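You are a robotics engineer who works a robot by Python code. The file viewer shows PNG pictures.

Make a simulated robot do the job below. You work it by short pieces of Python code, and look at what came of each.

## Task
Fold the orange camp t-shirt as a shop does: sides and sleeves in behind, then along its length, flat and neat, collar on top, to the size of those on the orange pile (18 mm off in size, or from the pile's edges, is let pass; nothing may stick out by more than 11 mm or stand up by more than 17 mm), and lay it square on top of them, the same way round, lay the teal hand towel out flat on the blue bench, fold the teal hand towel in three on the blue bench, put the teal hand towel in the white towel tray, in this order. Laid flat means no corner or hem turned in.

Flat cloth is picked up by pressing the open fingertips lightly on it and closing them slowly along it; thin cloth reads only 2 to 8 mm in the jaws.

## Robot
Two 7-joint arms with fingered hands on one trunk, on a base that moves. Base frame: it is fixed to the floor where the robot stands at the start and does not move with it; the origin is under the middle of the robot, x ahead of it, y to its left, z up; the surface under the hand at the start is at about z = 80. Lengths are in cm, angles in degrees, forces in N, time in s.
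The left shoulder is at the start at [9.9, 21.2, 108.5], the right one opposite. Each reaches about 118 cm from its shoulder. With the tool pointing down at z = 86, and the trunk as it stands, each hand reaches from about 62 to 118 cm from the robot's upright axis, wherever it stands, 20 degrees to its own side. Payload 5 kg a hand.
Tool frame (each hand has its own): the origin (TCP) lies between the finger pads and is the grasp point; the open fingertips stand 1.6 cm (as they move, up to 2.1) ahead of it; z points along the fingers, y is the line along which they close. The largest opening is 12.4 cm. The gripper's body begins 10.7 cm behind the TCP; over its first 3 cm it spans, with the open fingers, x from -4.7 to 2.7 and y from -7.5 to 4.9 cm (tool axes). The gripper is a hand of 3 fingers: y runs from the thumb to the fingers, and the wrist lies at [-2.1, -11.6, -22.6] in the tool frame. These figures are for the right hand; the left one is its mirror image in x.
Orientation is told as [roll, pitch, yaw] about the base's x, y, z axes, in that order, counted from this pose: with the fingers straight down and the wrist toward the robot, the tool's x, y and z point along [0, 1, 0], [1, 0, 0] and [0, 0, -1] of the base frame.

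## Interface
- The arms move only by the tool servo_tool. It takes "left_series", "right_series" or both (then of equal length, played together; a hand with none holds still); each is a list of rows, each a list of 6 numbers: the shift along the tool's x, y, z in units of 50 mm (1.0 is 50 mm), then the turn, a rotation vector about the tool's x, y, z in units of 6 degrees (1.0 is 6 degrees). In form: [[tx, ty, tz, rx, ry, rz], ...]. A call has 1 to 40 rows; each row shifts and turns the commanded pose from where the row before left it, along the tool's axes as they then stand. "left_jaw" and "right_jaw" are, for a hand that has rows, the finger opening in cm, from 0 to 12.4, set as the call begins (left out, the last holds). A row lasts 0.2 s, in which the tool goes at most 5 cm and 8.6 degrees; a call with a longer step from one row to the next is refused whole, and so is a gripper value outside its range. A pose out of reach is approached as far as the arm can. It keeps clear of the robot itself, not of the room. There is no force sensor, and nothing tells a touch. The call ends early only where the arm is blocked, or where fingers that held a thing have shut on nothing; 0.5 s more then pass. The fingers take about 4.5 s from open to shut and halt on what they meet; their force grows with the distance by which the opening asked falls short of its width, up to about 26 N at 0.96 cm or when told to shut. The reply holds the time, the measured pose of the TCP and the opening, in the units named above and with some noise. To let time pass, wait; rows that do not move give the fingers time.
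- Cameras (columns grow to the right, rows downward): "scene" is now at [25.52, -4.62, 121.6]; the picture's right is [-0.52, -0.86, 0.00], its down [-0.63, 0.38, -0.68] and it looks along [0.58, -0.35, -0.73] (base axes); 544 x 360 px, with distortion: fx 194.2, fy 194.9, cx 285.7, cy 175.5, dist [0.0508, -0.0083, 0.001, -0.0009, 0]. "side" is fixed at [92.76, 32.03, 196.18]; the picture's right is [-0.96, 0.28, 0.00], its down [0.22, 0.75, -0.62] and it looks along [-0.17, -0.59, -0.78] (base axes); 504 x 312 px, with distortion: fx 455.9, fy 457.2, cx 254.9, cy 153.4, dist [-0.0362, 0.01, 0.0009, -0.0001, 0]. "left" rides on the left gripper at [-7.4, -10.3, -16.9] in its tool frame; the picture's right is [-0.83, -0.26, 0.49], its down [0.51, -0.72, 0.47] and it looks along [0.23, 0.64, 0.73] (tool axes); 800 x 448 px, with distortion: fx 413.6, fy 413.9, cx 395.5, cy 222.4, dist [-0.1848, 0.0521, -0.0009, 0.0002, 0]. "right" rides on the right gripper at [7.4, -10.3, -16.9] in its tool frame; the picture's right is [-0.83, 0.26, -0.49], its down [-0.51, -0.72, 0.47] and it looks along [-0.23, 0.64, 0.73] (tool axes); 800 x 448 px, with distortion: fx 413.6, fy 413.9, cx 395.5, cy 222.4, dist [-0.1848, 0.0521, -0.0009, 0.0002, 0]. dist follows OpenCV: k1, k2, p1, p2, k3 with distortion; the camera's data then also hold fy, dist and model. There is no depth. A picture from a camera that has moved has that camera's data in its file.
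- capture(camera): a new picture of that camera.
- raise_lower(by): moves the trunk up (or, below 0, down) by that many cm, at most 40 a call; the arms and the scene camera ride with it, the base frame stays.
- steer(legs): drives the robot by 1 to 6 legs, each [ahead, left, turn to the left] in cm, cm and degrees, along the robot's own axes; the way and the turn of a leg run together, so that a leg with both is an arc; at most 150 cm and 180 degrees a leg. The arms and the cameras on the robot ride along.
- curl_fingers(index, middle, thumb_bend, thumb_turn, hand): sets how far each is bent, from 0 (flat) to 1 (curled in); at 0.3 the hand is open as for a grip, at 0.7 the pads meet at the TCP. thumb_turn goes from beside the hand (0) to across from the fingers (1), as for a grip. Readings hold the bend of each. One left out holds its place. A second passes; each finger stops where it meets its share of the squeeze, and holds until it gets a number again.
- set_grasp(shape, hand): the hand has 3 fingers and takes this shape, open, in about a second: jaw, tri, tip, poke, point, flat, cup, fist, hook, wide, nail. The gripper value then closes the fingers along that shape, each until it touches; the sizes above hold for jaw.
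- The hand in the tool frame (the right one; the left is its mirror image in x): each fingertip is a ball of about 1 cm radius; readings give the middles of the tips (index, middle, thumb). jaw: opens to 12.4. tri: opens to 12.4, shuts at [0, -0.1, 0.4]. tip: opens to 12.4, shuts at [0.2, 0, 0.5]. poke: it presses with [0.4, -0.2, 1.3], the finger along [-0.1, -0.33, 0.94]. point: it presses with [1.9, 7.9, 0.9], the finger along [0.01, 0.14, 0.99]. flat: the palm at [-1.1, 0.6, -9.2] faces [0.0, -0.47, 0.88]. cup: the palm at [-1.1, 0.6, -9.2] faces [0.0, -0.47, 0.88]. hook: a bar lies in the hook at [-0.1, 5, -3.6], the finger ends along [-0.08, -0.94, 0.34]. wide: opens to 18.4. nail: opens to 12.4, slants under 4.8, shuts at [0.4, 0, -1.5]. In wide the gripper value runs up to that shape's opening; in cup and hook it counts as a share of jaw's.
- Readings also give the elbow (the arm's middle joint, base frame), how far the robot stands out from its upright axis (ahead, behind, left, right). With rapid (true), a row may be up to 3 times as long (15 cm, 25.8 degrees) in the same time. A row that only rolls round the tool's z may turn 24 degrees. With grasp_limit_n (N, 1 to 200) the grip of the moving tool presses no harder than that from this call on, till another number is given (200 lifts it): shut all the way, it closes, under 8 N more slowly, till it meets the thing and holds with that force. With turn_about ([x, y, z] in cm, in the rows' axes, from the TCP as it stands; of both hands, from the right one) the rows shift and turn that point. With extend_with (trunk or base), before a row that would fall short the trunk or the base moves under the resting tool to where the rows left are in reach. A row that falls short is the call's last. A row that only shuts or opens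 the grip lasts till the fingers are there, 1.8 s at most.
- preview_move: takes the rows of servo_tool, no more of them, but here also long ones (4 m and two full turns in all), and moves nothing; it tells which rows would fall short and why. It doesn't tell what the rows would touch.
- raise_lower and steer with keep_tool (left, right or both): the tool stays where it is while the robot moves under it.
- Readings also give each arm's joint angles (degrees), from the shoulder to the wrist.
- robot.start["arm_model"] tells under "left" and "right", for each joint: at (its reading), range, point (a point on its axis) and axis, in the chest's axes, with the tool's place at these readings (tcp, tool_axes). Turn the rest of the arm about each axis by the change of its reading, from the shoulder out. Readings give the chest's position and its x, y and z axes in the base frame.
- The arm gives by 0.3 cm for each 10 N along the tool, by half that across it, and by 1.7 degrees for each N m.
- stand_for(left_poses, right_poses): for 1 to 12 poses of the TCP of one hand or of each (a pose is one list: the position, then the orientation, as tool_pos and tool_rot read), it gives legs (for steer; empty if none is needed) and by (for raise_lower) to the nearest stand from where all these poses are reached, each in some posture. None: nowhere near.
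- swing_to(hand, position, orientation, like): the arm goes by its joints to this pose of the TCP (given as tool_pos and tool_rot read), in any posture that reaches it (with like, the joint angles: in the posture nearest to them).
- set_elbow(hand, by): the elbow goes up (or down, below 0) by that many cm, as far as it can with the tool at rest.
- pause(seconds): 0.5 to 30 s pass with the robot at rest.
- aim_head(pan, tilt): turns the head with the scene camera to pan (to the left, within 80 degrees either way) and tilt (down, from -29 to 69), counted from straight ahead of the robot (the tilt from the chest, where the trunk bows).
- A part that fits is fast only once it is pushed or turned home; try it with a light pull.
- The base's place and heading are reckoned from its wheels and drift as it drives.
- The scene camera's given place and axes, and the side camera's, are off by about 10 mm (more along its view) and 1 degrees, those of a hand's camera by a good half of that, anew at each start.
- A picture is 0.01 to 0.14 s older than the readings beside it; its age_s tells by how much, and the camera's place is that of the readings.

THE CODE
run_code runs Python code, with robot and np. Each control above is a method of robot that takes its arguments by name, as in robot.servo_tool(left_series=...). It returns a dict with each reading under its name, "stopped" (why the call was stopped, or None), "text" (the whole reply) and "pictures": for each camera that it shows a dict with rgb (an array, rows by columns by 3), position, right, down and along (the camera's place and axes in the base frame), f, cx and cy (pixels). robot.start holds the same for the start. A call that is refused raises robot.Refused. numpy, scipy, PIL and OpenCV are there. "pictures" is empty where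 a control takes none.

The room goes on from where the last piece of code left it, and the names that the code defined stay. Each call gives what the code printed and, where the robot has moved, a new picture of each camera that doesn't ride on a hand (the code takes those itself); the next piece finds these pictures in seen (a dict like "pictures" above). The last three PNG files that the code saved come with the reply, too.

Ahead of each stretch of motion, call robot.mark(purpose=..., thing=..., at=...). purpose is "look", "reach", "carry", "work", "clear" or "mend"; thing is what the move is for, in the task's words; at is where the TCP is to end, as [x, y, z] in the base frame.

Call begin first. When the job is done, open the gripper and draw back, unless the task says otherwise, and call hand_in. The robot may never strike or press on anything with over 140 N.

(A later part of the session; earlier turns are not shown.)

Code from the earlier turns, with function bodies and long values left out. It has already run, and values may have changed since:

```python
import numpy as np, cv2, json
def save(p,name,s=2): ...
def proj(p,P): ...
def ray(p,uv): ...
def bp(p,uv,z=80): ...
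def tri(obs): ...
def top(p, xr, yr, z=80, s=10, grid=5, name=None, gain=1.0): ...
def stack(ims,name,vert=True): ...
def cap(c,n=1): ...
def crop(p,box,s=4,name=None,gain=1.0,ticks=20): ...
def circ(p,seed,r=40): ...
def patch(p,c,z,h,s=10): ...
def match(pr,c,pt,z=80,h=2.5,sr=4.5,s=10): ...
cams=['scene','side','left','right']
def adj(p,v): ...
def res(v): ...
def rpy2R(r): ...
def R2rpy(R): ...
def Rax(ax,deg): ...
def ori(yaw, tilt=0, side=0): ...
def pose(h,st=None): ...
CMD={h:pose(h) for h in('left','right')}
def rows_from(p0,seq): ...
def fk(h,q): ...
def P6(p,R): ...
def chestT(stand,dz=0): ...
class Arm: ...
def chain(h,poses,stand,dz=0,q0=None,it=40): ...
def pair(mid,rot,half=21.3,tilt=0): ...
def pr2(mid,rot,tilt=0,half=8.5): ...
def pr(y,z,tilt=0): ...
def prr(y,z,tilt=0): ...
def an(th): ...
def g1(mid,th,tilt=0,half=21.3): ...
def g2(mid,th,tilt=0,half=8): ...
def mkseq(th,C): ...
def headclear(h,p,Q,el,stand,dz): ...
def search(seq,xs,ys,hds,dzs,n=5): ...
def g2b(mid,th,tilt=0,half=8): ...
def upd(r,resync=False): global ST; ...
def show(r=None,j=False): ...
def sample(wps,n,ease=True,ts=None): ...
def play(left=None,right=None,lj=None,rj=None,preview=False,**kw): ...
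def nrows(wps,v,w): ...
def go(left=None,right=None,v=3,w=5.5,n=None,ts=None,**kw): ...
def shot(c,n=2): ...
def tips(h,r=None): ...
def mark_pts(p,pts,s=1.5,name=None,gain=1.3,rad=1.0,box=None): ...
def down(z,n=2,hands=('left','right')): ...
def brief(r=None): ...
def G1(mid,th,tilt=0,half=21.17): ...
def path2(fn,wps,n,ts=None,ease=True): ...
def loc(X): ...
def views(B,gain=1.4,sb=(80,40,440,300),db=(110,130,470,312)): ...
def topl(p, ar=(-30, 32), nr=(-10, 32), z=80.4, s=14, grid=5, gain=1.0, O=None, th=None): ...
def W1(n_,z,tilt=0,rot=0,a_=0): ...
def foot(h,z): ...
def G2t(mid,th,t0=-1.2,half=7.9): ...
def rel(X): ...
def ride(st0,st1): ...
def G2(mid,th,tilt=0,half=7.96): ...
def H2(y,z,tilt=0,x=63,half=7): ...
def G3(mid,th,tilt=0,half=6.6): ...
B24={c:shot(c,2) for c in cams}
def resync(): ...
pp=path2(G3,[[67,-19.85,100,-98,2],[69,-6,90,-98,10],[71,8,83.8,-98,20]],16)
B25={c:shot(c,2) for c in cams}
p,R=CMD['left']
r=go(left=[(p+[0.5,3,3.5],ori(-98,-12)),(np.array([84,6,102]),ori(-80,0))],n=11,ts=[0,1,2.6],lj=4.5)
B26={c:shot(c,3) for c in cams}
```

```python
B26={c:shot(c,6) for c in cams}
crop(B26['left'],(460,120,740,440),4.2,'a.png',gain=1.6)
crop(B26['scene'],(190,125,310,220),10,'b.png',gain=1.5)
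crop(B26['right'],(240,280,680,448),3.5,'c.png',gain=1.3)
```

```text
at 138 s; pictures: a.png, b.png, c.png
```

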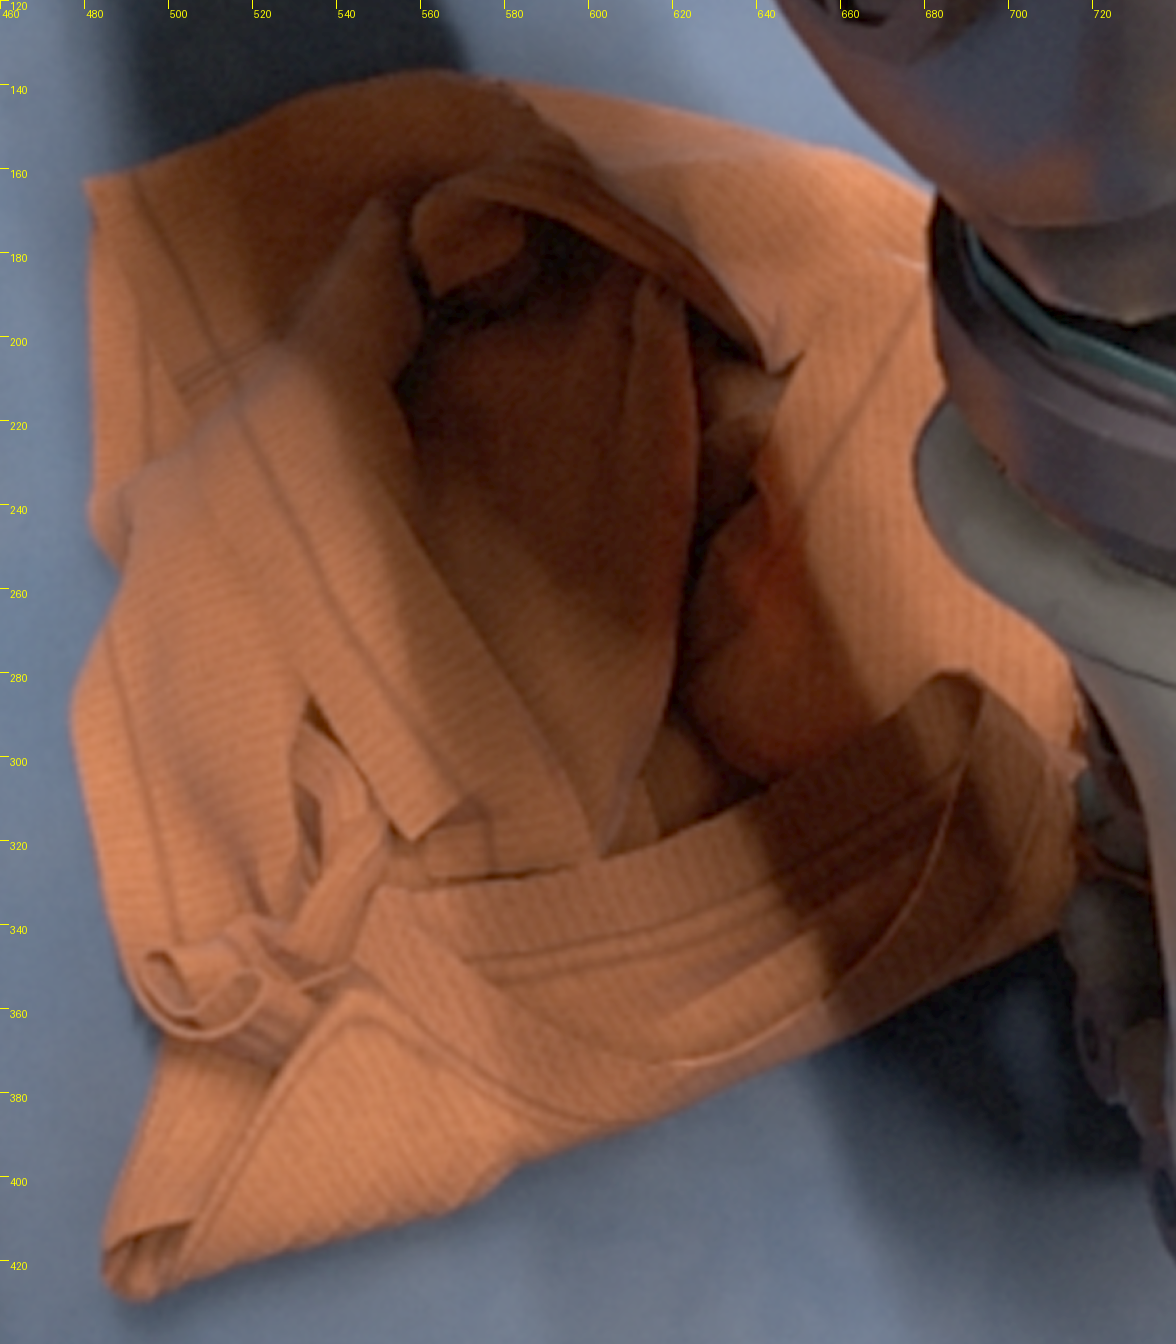

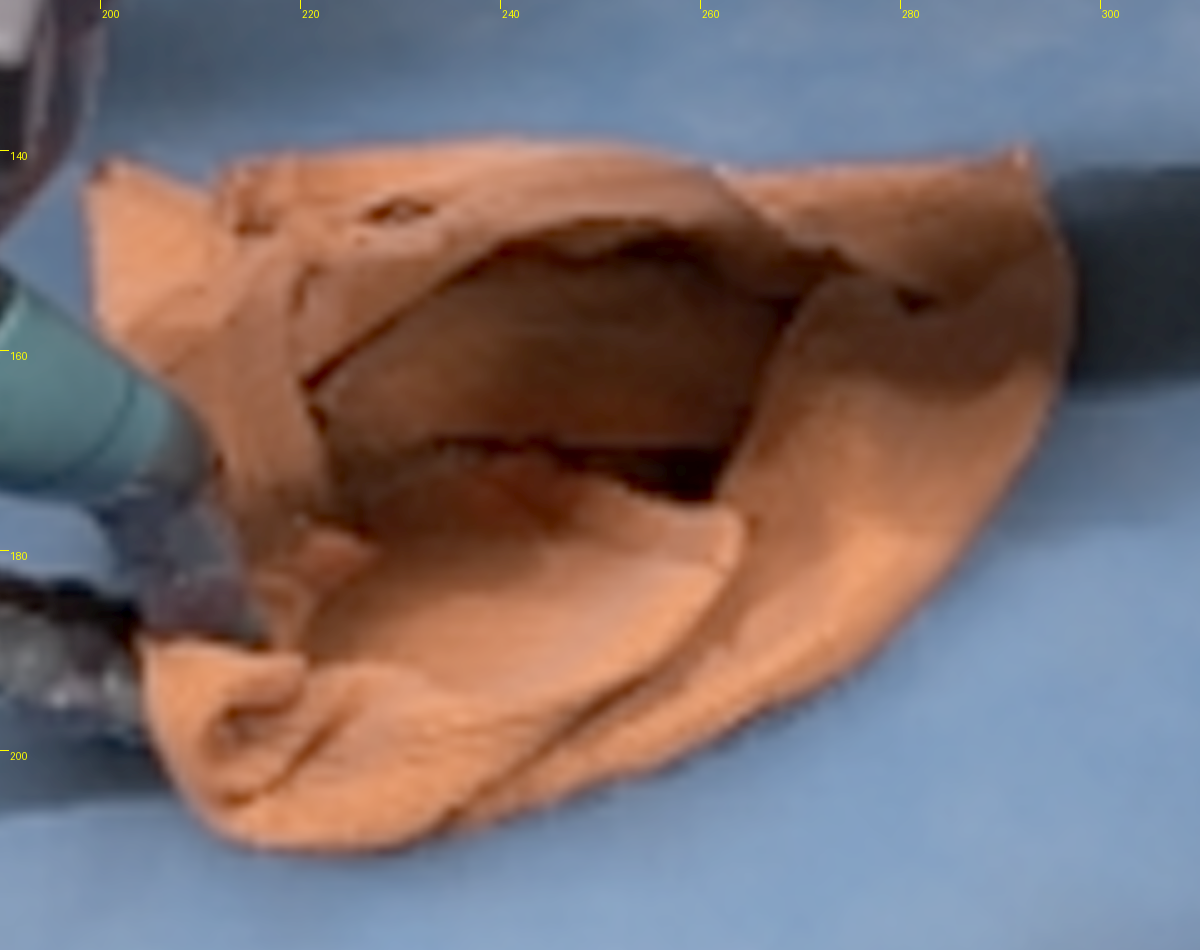

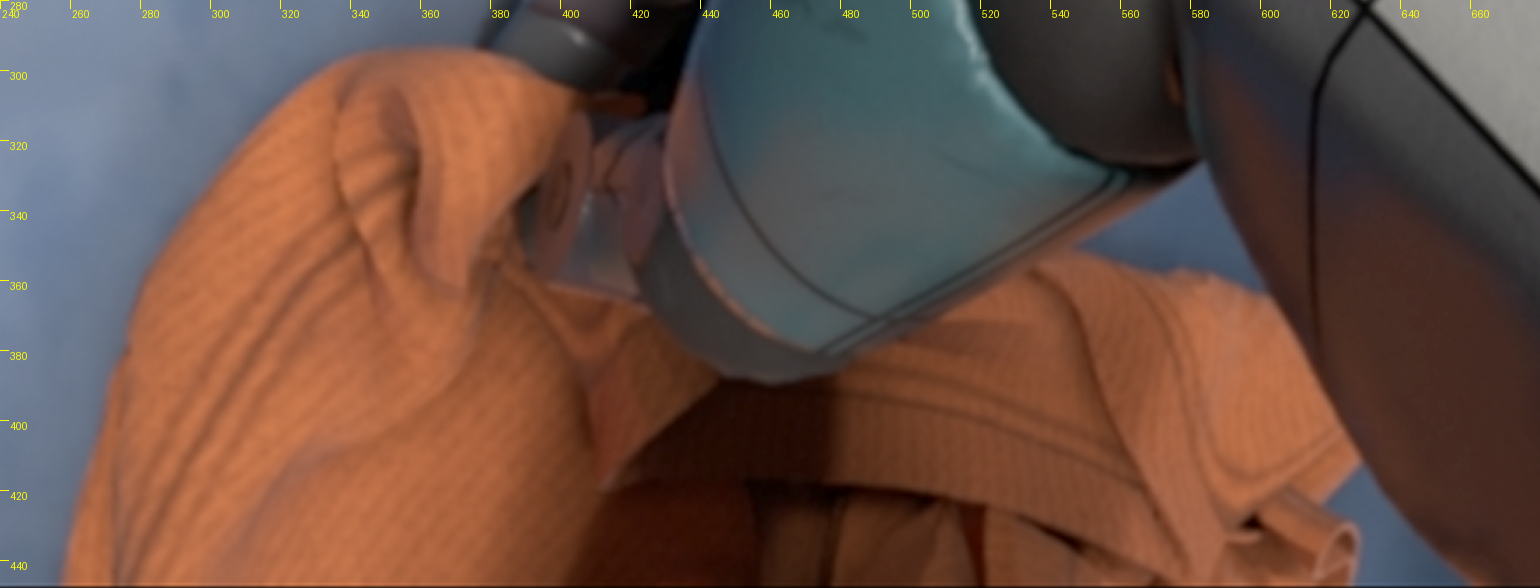

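```python
robot.mark(purpose='mend',thing='orange camp t-shirt',at=[78,-16,82])
p,R=CMD['right']
r=play(right=[(p+[0,0.25*i,0.05*i],R) for i in range(1,7)],rj=3.5)
r=go(right=[(p+[0,3.5,4],ori(82,12)),(np.array([67,4,96]),ori(90,4)),(np.array([75,-15,97]),ori(110,0))],n=15,ts=[0,1,2,3.6],rj=4.5); show(j=True)
B27={c:shot(c,4) for c in cams}
views(B27,sb=(130,80,360,250),db=(160,190,400,312))
stack([top(B27[c],(52,95),(-28,18),z=81.5,s=14,grid=2,gain=1.4) for c in('scene','left','right')],'c.png',False)
```

```text
t 143.0 stopped None
left [84.09, 5.9, 102.02] [-0.1, 0.1, -80.0] w 4.44 err [ 0.09 -0.1   0.02] 0.1 [0.56, 0.56, 0.57, 1.0] ([128.2, 20.1, -72.5, 78.3, 108.5, -77.3, -33.5], [52.21, 45.09, 110.89])
right [75.25, -15.11, 96.86] [-0.1, -0.2, 109.8] w 4.34 err [ 0.25 -0.11 -0.14] 0.3 [0.56, 0.56, 0.57, 1.0] ([-39.3, 113.2, 85.2, 103.0, 129.9, -78.6, -62.1], [49.69, -56.0, 113.5])
at 143 s; pictures: scene, side, a.png, b.png, c.png
```

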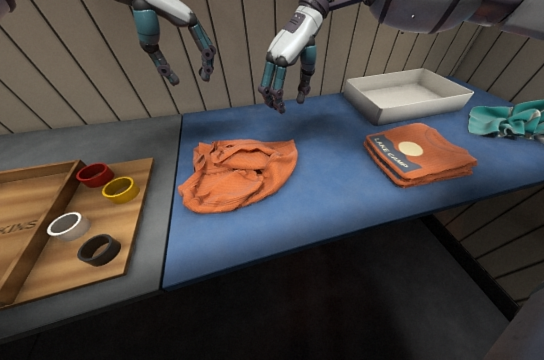

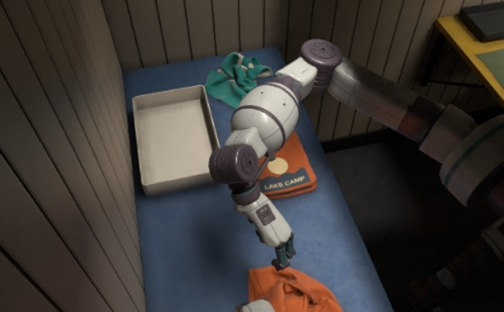

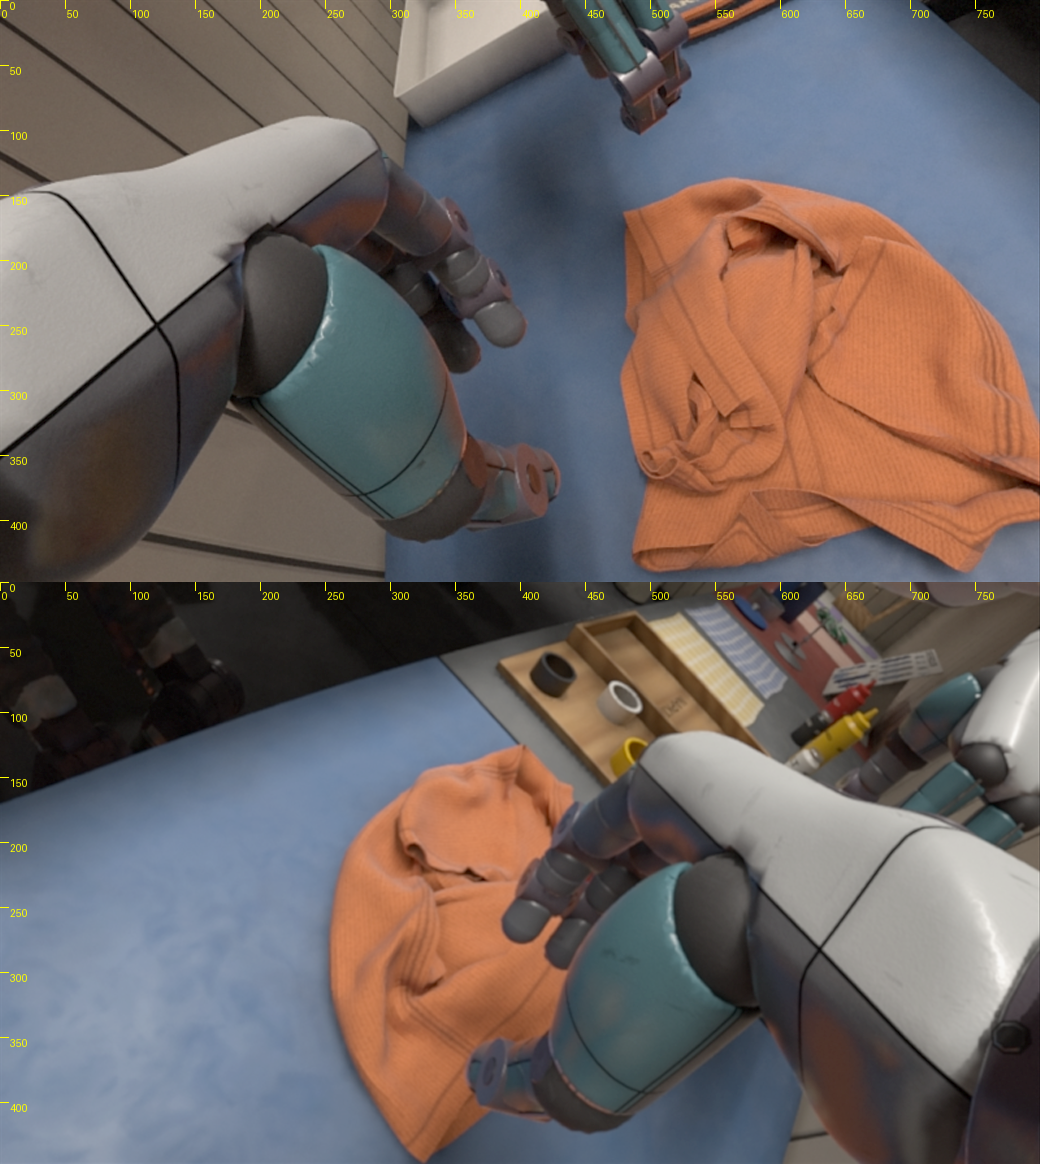

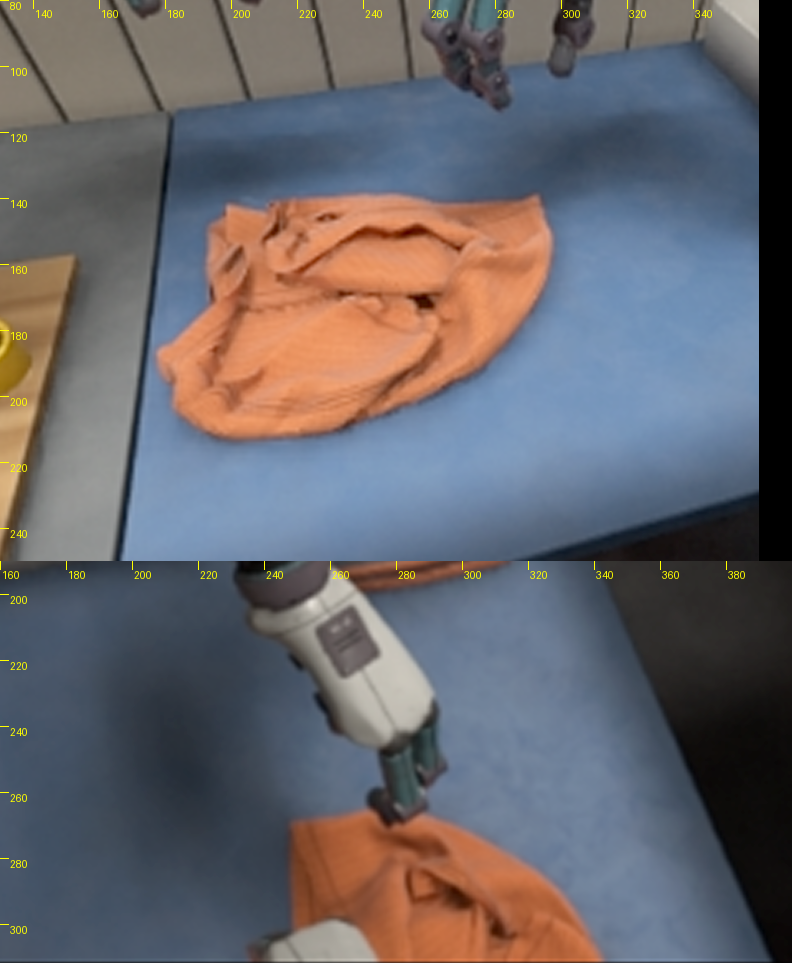

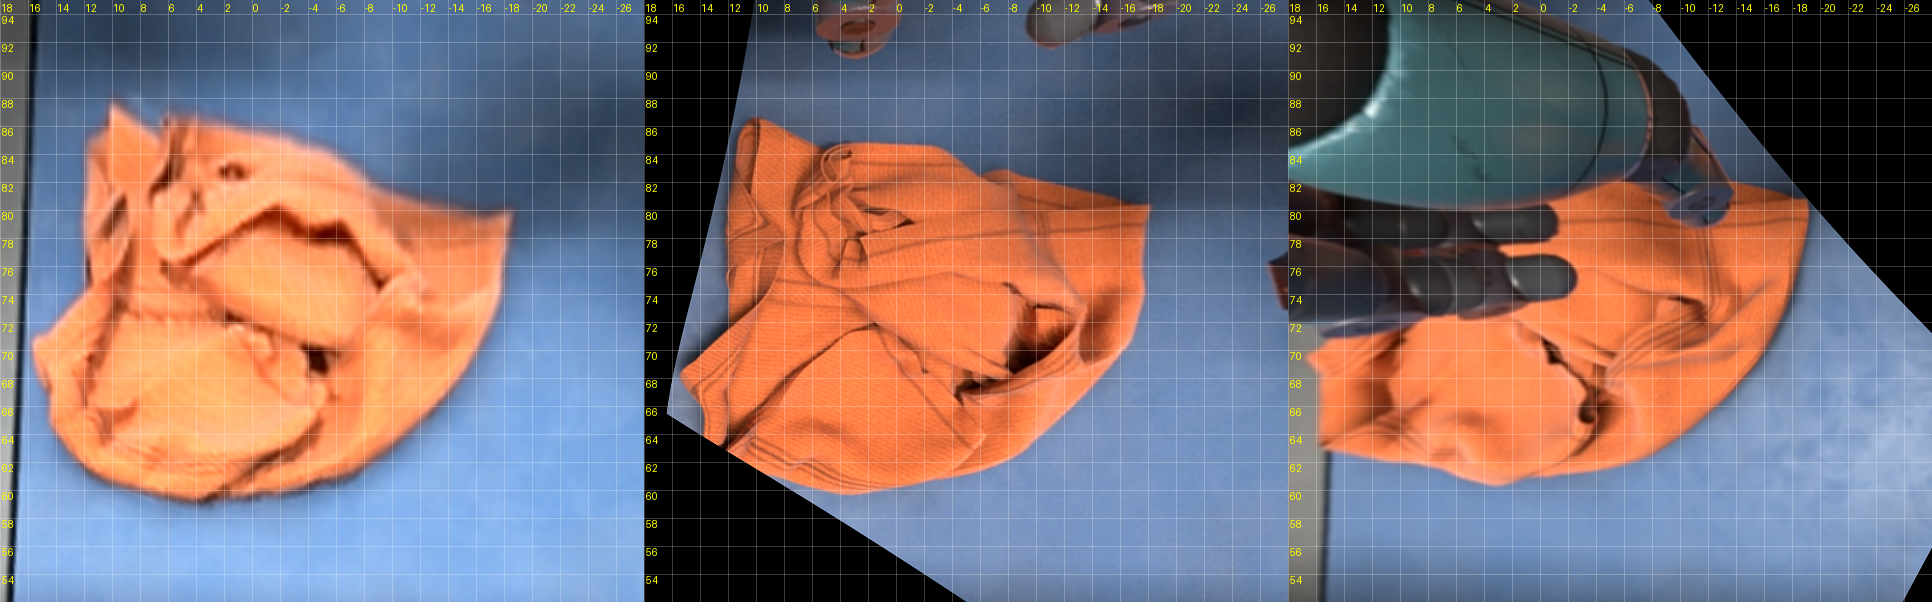

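```python
for k,o in {'sh':[('right',(404,125)),('scene',(184,204))],'col':[('right',(440,157)),('scene',(178,186.5)),('left',(746,438))],'hem':[('right',(326,446)),('scene',(293,138.7)),('left',(480,163))]}.items():
    X,e=tri([(B27[c],uv) for c,uv in o]); print(k,X.round(1),e)
def PP(l,yl,r,yr,tl=0,tr=0): return (np.array(l,float),ori(yl,tl)),(np.array(r,float),ori(yr,tr))
sA=[PP([66,10,92],-30,[77,-16,92],140),PP([63.5,10.3,82],-8,[78.2,-16.5,82],150),PP([70,18,105],-20,[72,-24,105],120),PP([82,20,121],-50,[60,-16,121],90)]
for i,h in enumerate(('left','right')): print(h,[(float(o[1]),o[2]) for o in chain(h,[s[i] for s in sA],(5,-0.6,12.7))])
sB=[PP([82,20,121],-50,[60,-16,121],90),PP([93,13,121],-75,[54,-1,121],75),PP([95,-3,107],-90,[53,-5,107],70,5,-5),PP([95,-28,84],-90,[53,-28,84],70,20,-15)]
search(sB,(0,5,10),(0,8,16),(-20,-10,0,13),(0,10),10)
sB=[PP([78,24,121],-40,[56,-12,121],90),PP([85,12,110],-52,[54,-16,110],80),PP([100,-8,84],-55,[67,-34,84],80,20,0)]
search(sB,(0,5,10),(0,8,16),(-20,-10,0,13),(0,10),6)
crop(B27['right'],(290,110,450,250),7,'a.png',gain=1.0)
```

```text
sh [63.5 13.7 82.9] [0.19, 0.19]
col [69.  15.1 82.9] [0.65, 0.18, 0.76]
hem [ 80.6 -18.8  80.9] [0.29, 0.06, 0.3]
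left [(0.0, 17), (0.0, 11), (0.0, 26), (0.0, 26)]
right [(0.0, 25), (0.0, 21), (0.0, 23), (0.0, 25)]
(0.0, -13, 10, 16, -20, 0, [[21, 22, 28, 16], [17, 13, 13, 24]], [43, 27])
(0.0, -8, 10, 16, -20, 10, [[29, 29, 34, 15], [21, 16, 8, 22]], [44, 29])
(0.0, -6, 5, 0, -10, 10, [[31, 25, 29, 18], [17, 6, 7, 16]], [45, 29])
(0.0, -6, 10, 0, -10, 0, [[22, 19, 25, 26], [17, 6, 6, 7]], [47, 24])
(0.0, -6, 10, 8, -20, 10, [[29, 27, 32, 31], [15, 7, 6, 21]], [51, 26])
(0.0, -6, 10, 8, -10, 0, [[23, 22, 27, 13], [20, 15, 6, 14]], [42, 25])
(0.0, -5, 10, 8, -20, 0, [[20, 20, 26, 31], [11, 5, 11, 17]], [49, 25])
(0.0, -4, 5, 0, -10, 0, [[22, 18, 24, 19], [13, 4, 12, 13]], [44, 29])
(0.0, -4, 5, 8, -20, 10, [[31, 26, 31, 23], [10, 4, 12, 22]], [47, 31])
(0.0, -2, 5, 8, -20, 0, [[21, 19, 25, 25], [7, 2, 12, 23]], [46, 30])
(0.0, -20, 5, 8, -10, 0, [[22, 33, 33], [20, 22, 32]], [49, 36])
(0.0, -20, 5, 16, -10, 10, [[31, 40, 20], [24, 21, 26]], [46, 42])
(0.0, -19, 5, 16, -10, 0, [[23, 33, 21], [19, 26, 30]], [45, 40])
(0.0, -19, 10, 16, -20, 10, [[21, 29, 40], [22, 19, 22]], [49, 37])
(0.0, -18, 10, 16, -10, 0, [[22, 33, 29], [18, 20, 32]], [48, 36])
(0.0, -17, 5, 16, -20, 10, [[28, 37, 40], [17, 25, 18]], [53, 41])
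at 143 s; pictures: a.png
```

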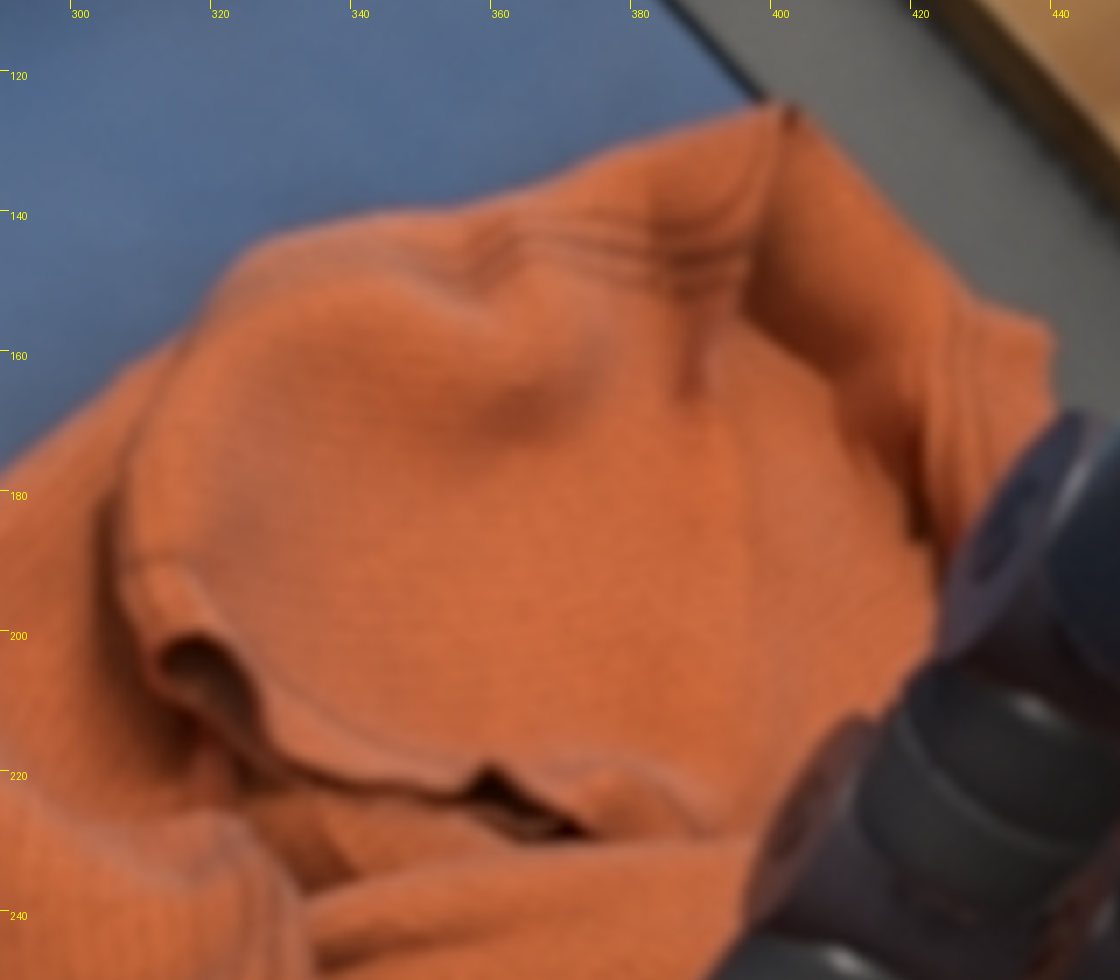

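```python
robot.mark(purpose='mend',thing='orange camp t-shirt',at=[63.9,9.3,81.7])
gl=(np.array([63.85,9.3,84.5]),ori(-17,-5)); gr=(np.array([78.3,-16.35,84.5]),ori(80,-5))
r=go(left=[(np.array([66,9.3,92]),ori(-28,-4)),gl],right=[(np.array([77.8,-16.2,89]),ori(86,-4)),gr],n=15,ts=[0,2.4,3.4],lj=3.5,rj=3.5); show(j=True)
B28={c:shot(c,2) for c in cams}
stack([mark_pts(B28[h],foot(h,80.8),2.6,rad=.4,box=(200,120,640,448),gain=1.2) for h in('left','right')],'a.png')
```

```text
t 146.5 stopped None
left [63.96, 9.2, 84.52] [-0.1, -4.8, -17.1] w 3.64 err [ 0.11 -0.1   0.02] 0.2 [0.59, 0.59, 0.58, 1.0] ([120.2, 40.7, -87.4, 134.7, 47.5, -74.7, 68.7], [41.4, 58.31, 104.49])
right [78.53, -16.36, 84.37] [-0.1, -5.2, 79.8] w 3.64 err [ 0.23 -0.01 -0.13] 0.3 [0.59, 0.59, 0.58, 1.0] ([-47.4, 105.9, 79.2, 108.2, 118.3, -51.4, -44.4], [45.29, -59.59, 109.6])
at 147 s; pictures: scene, side, a.png
```

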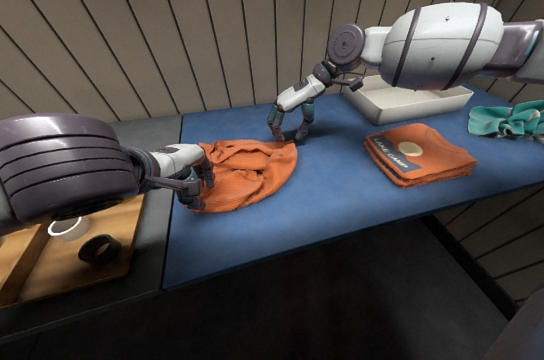

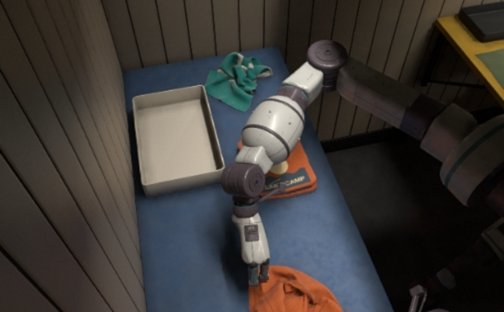

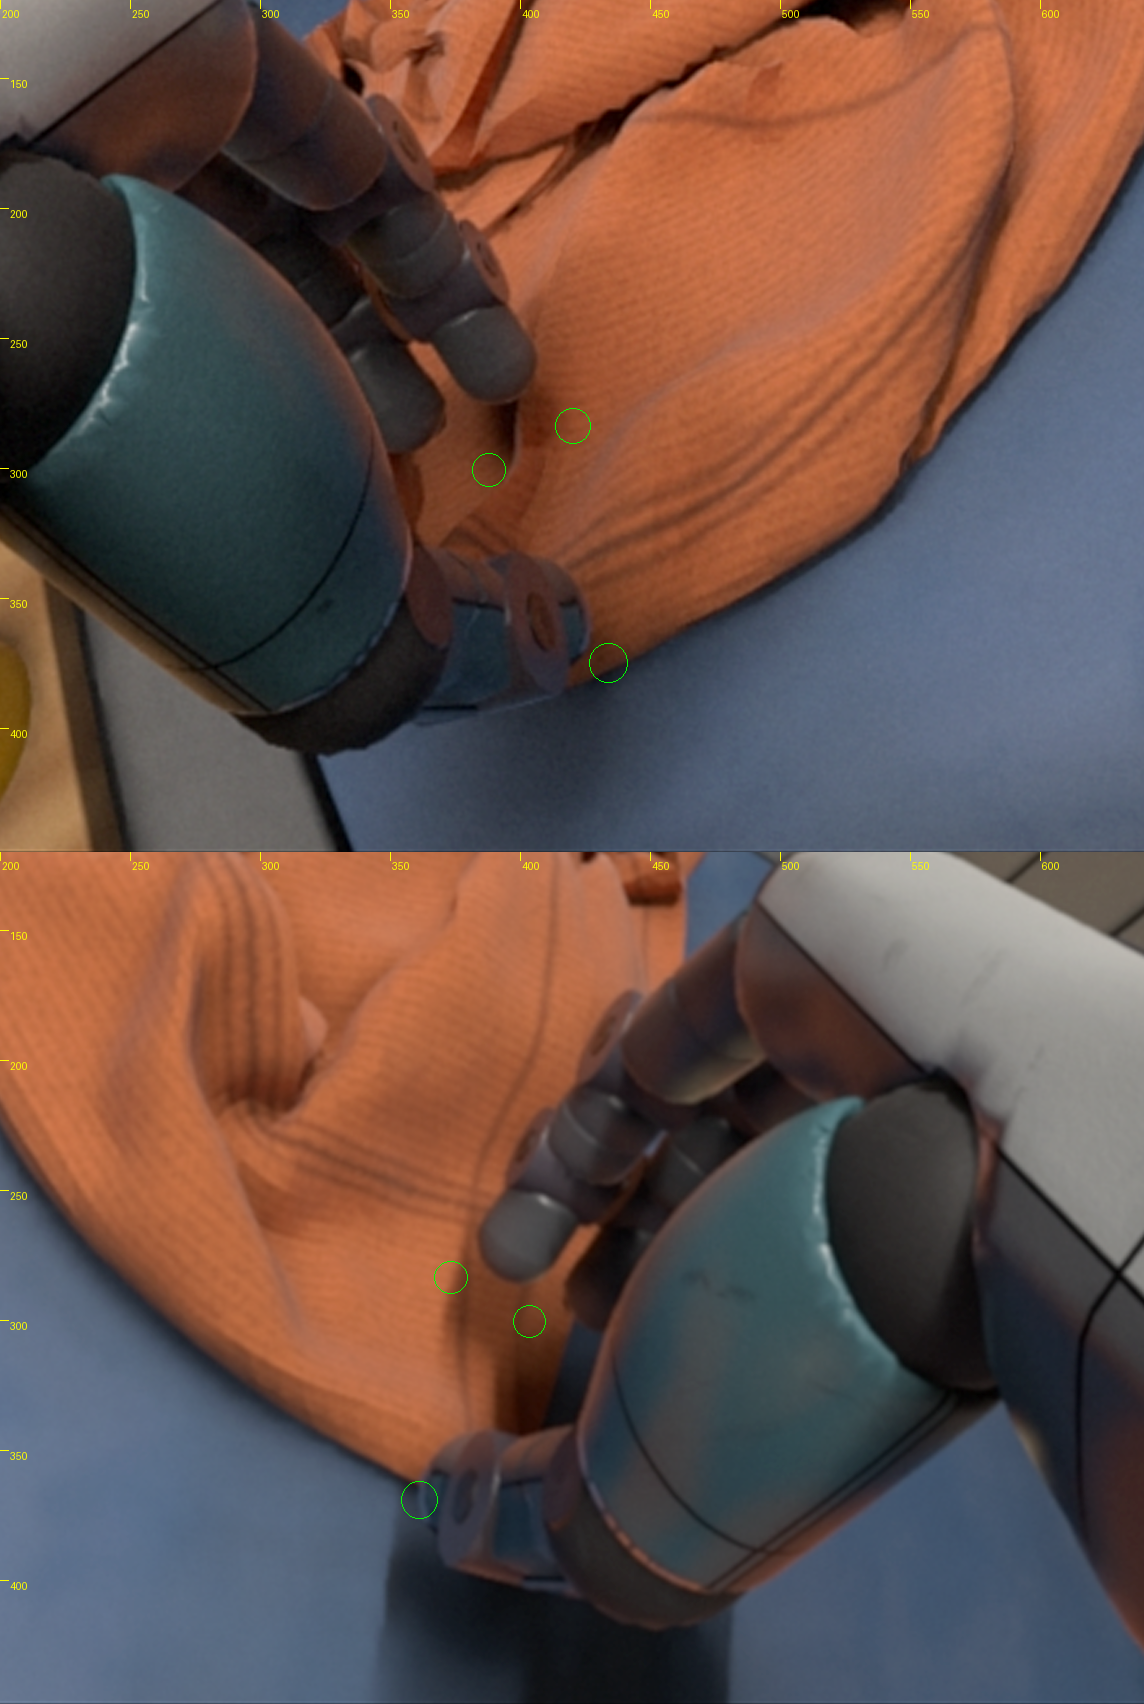

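```python
gl=(np.array([63.5,9.35,82.1]),ori(-17,-5)); gr=(np.array([77.9,-16.3,82.1]),ori(80,-5))
go(left=[gl],right=[gr],n=4); brief()
down(81.7,1); brief()
```

```text
l z82.10 e[ 0.06 -0.02  0.04] rot[-0.1, -4.8, -17.1] w3.64 tz[81.81 82.   81.54] | r z82.10 e[ 0.24 -0.08 -0.08] rot[-0.1, -5.2, 79.9] w3.60 tz[81.78 81.83 81.46]
l z81.70 e[ 0.   -0.01  0.29] rot[-0.1, -4.9, -17.1] w3.67 tz[81.67 81.85 81.39] | r z81.70 e[ 0.19 -0.08  0.34] rot[-0.2, -5.0, 79.9] w3.53 tz[81.79 81.84 81.4 ]
at 149 s; pictures: scene, side
```

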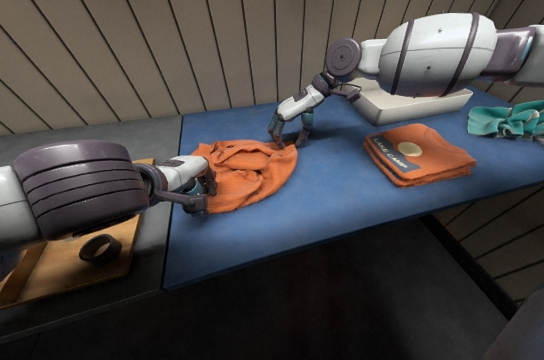

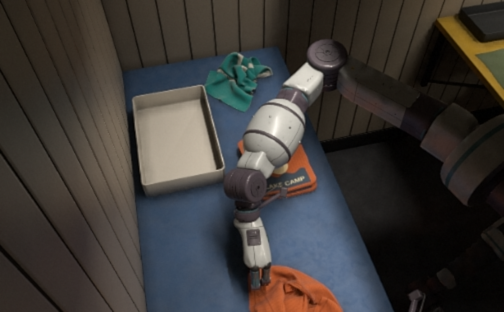

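```python
r=play(left=[CMD['left']]*8,right=[CMD['right']]*8,lj=0,rj=0); brief()
def G4(mid,al,tilt=0,half=19.5):
    # left hand at +a (shoulder), right at -a (hem); fingers on the -n side; tilt>0 leans to the fingers
    a,n=an(al); mid=np.array(mid,float); return (mid+half*a,ori(al-90,tilt)),(mid-half*a,ori(al-90,tilt))
w=G4([72,-4,104],97,0,18.3)
r=go(left=[(np.array([64,9.6,88]),ori(-14,-3)),w[0]],right=[(np.array([77.7,-17,88]),ori(66,-3)),w[1]],n=17,ts=[0,1,3.3]); show(j=True)
B29={c:shot(c,2) for c in cams}
views(B29,sb=(100,0,420,250),db=(130,130,430,312))
```

```text
l z81.70 e[ 0.03 -0.11  0.32] rot[-0.1, -4.9, -17.1] w0.00 tz[81.55 81.59 81.41] | r z81.70 e[ 0.15 -0.1   0.19] rot[-0.2, -5.1, 79.9] w0.00 tz[81.31 81.51 81.43]
t 161.8 stopped None
left [69.9, 14.06, 103.94] [0.1, -0.1, 6.9] w 0.0 err [ 0.13 -0.1  -0.06] 0.2 [0.7, 0.71, 0.7, 1.0] ([136.2, 35.8, -76.7, 120.8, 70.2, -94.8, 76.4], [43.81, 55.4, 116.29])
right [74.41, -22.28, 103.85] [0.1, 0.0, 7.1] w 0.0 err [ 0.18 -0.12 -0.15] 0.1 [0.7, 0.72, 0.7, 1.0] ([-20.6, 101.1, 79.5, 126.8, 78.6, -81.6, 53.7], [40.3, -62.01, 114.82])
at 163 s; pictures: scene, side, a.png, b.png
```

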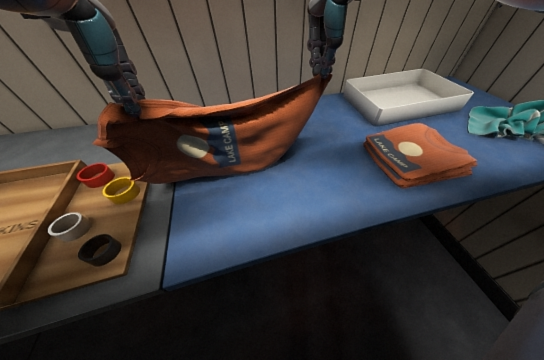

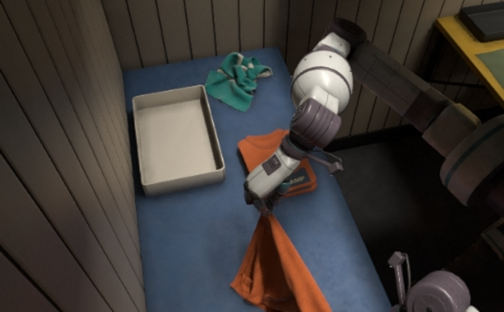

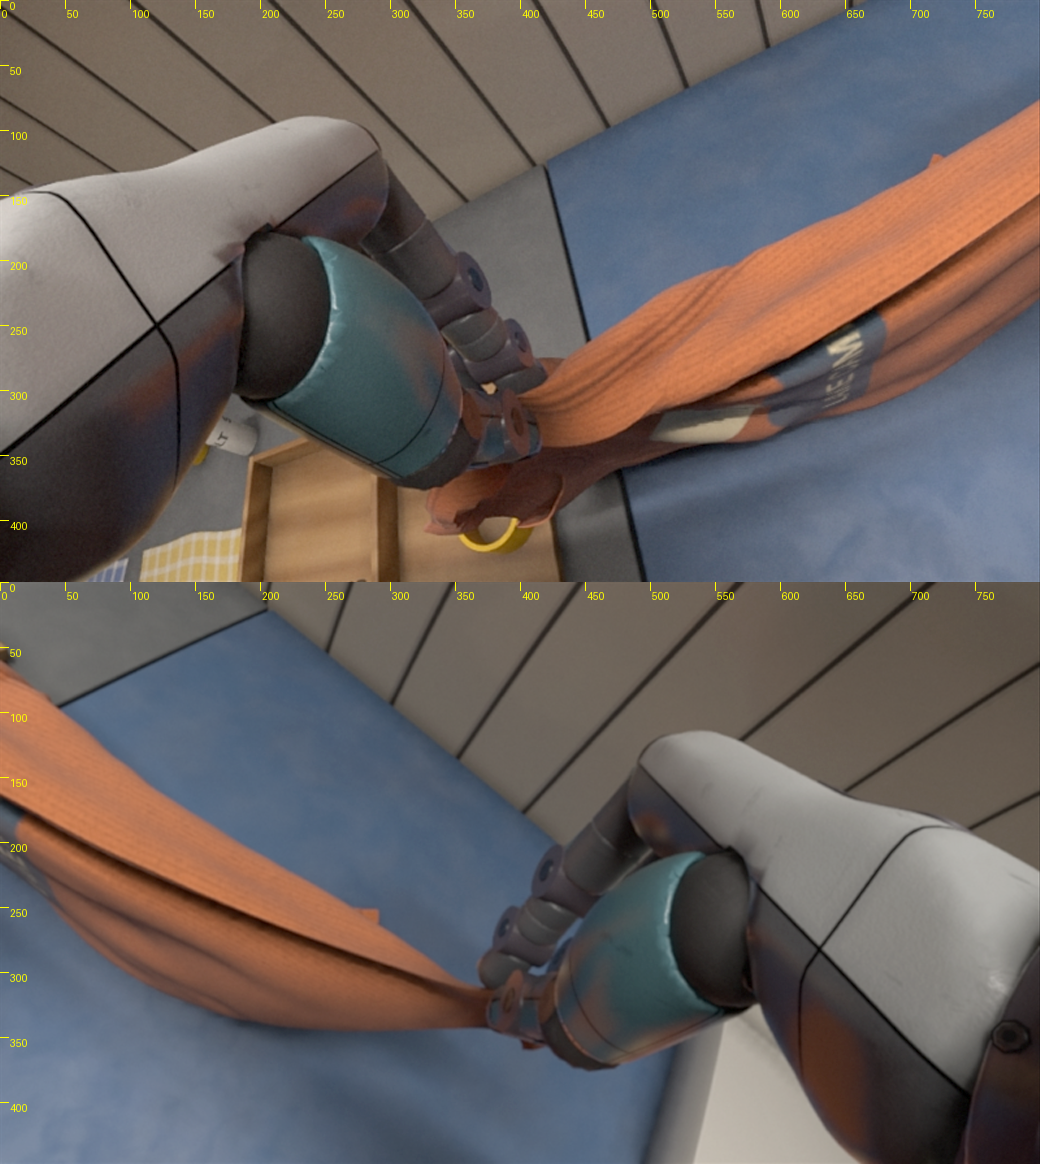

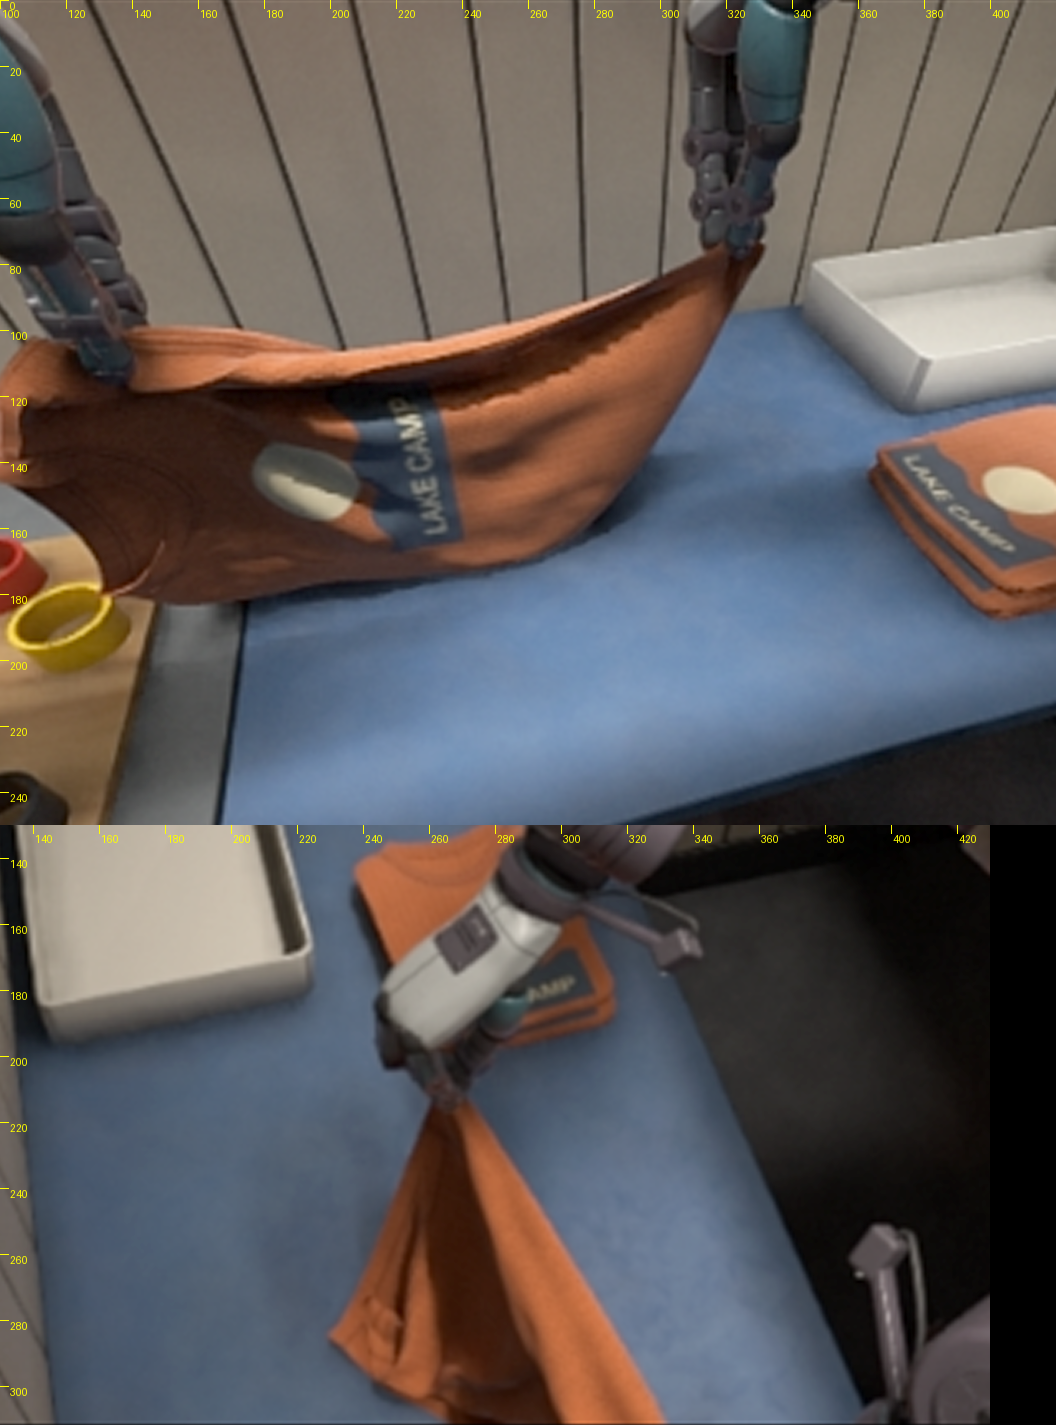

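```python
pp=path2(G4,[[72,-4,104,97,0,18.3],[72,-6.5,114,91,0,19.2],[71,-7,123,82,0,19.9]],12)
r=play(**pp,preview=True)
if 'every row' in r['text']:
    r=play(**pp); show(j=True); robot.pause(seconds=0.8)
    B30={c:shot(c,2) for c in cams}
    views(B30,sb=(60,0,400,250),db=(130,110,430,312))
```

```text
every row is in reach
left fingertips at the last pose, as now bent (base frame): [[74.1, 11.7, 122.5], [74.5, 14.2, 122.6], [72.5, 12.9, 122.5]]
right fingertips at the last pose, as now bent (base frame): [[69.2, -25.8, 122.3], [68.2, -28.4, 122.5], [67.7, -26.7, 122.5]]
t 166.3 stopped None
left [73.9, 12.58, 123.01] [-0.1, 0.1, -7.9] w 0.0 err [ 0.13 -0.13  0.01] 0.2 [0.7, 0.71, 0.7, 1.0] ([146.1, 29.3, -68.0, 100.1, 83.8, -94.9, 50.9], [45.0, 51.01, 124.5])
right [68.45, -26.74, 122.86] [0.0, 0.2, -8.1] w 0.0 err [ 0.22 -0.03 -0.14] 0.2 [0.7, 0.72, 0.7, 1.0] ([-5.0, 106.6, 87.8, 118.7, 89.9, -106.5, 60.8], [40.31, -60.49, 121.21])
at 167 s; pictures: scene, side, a.png, b.png
```

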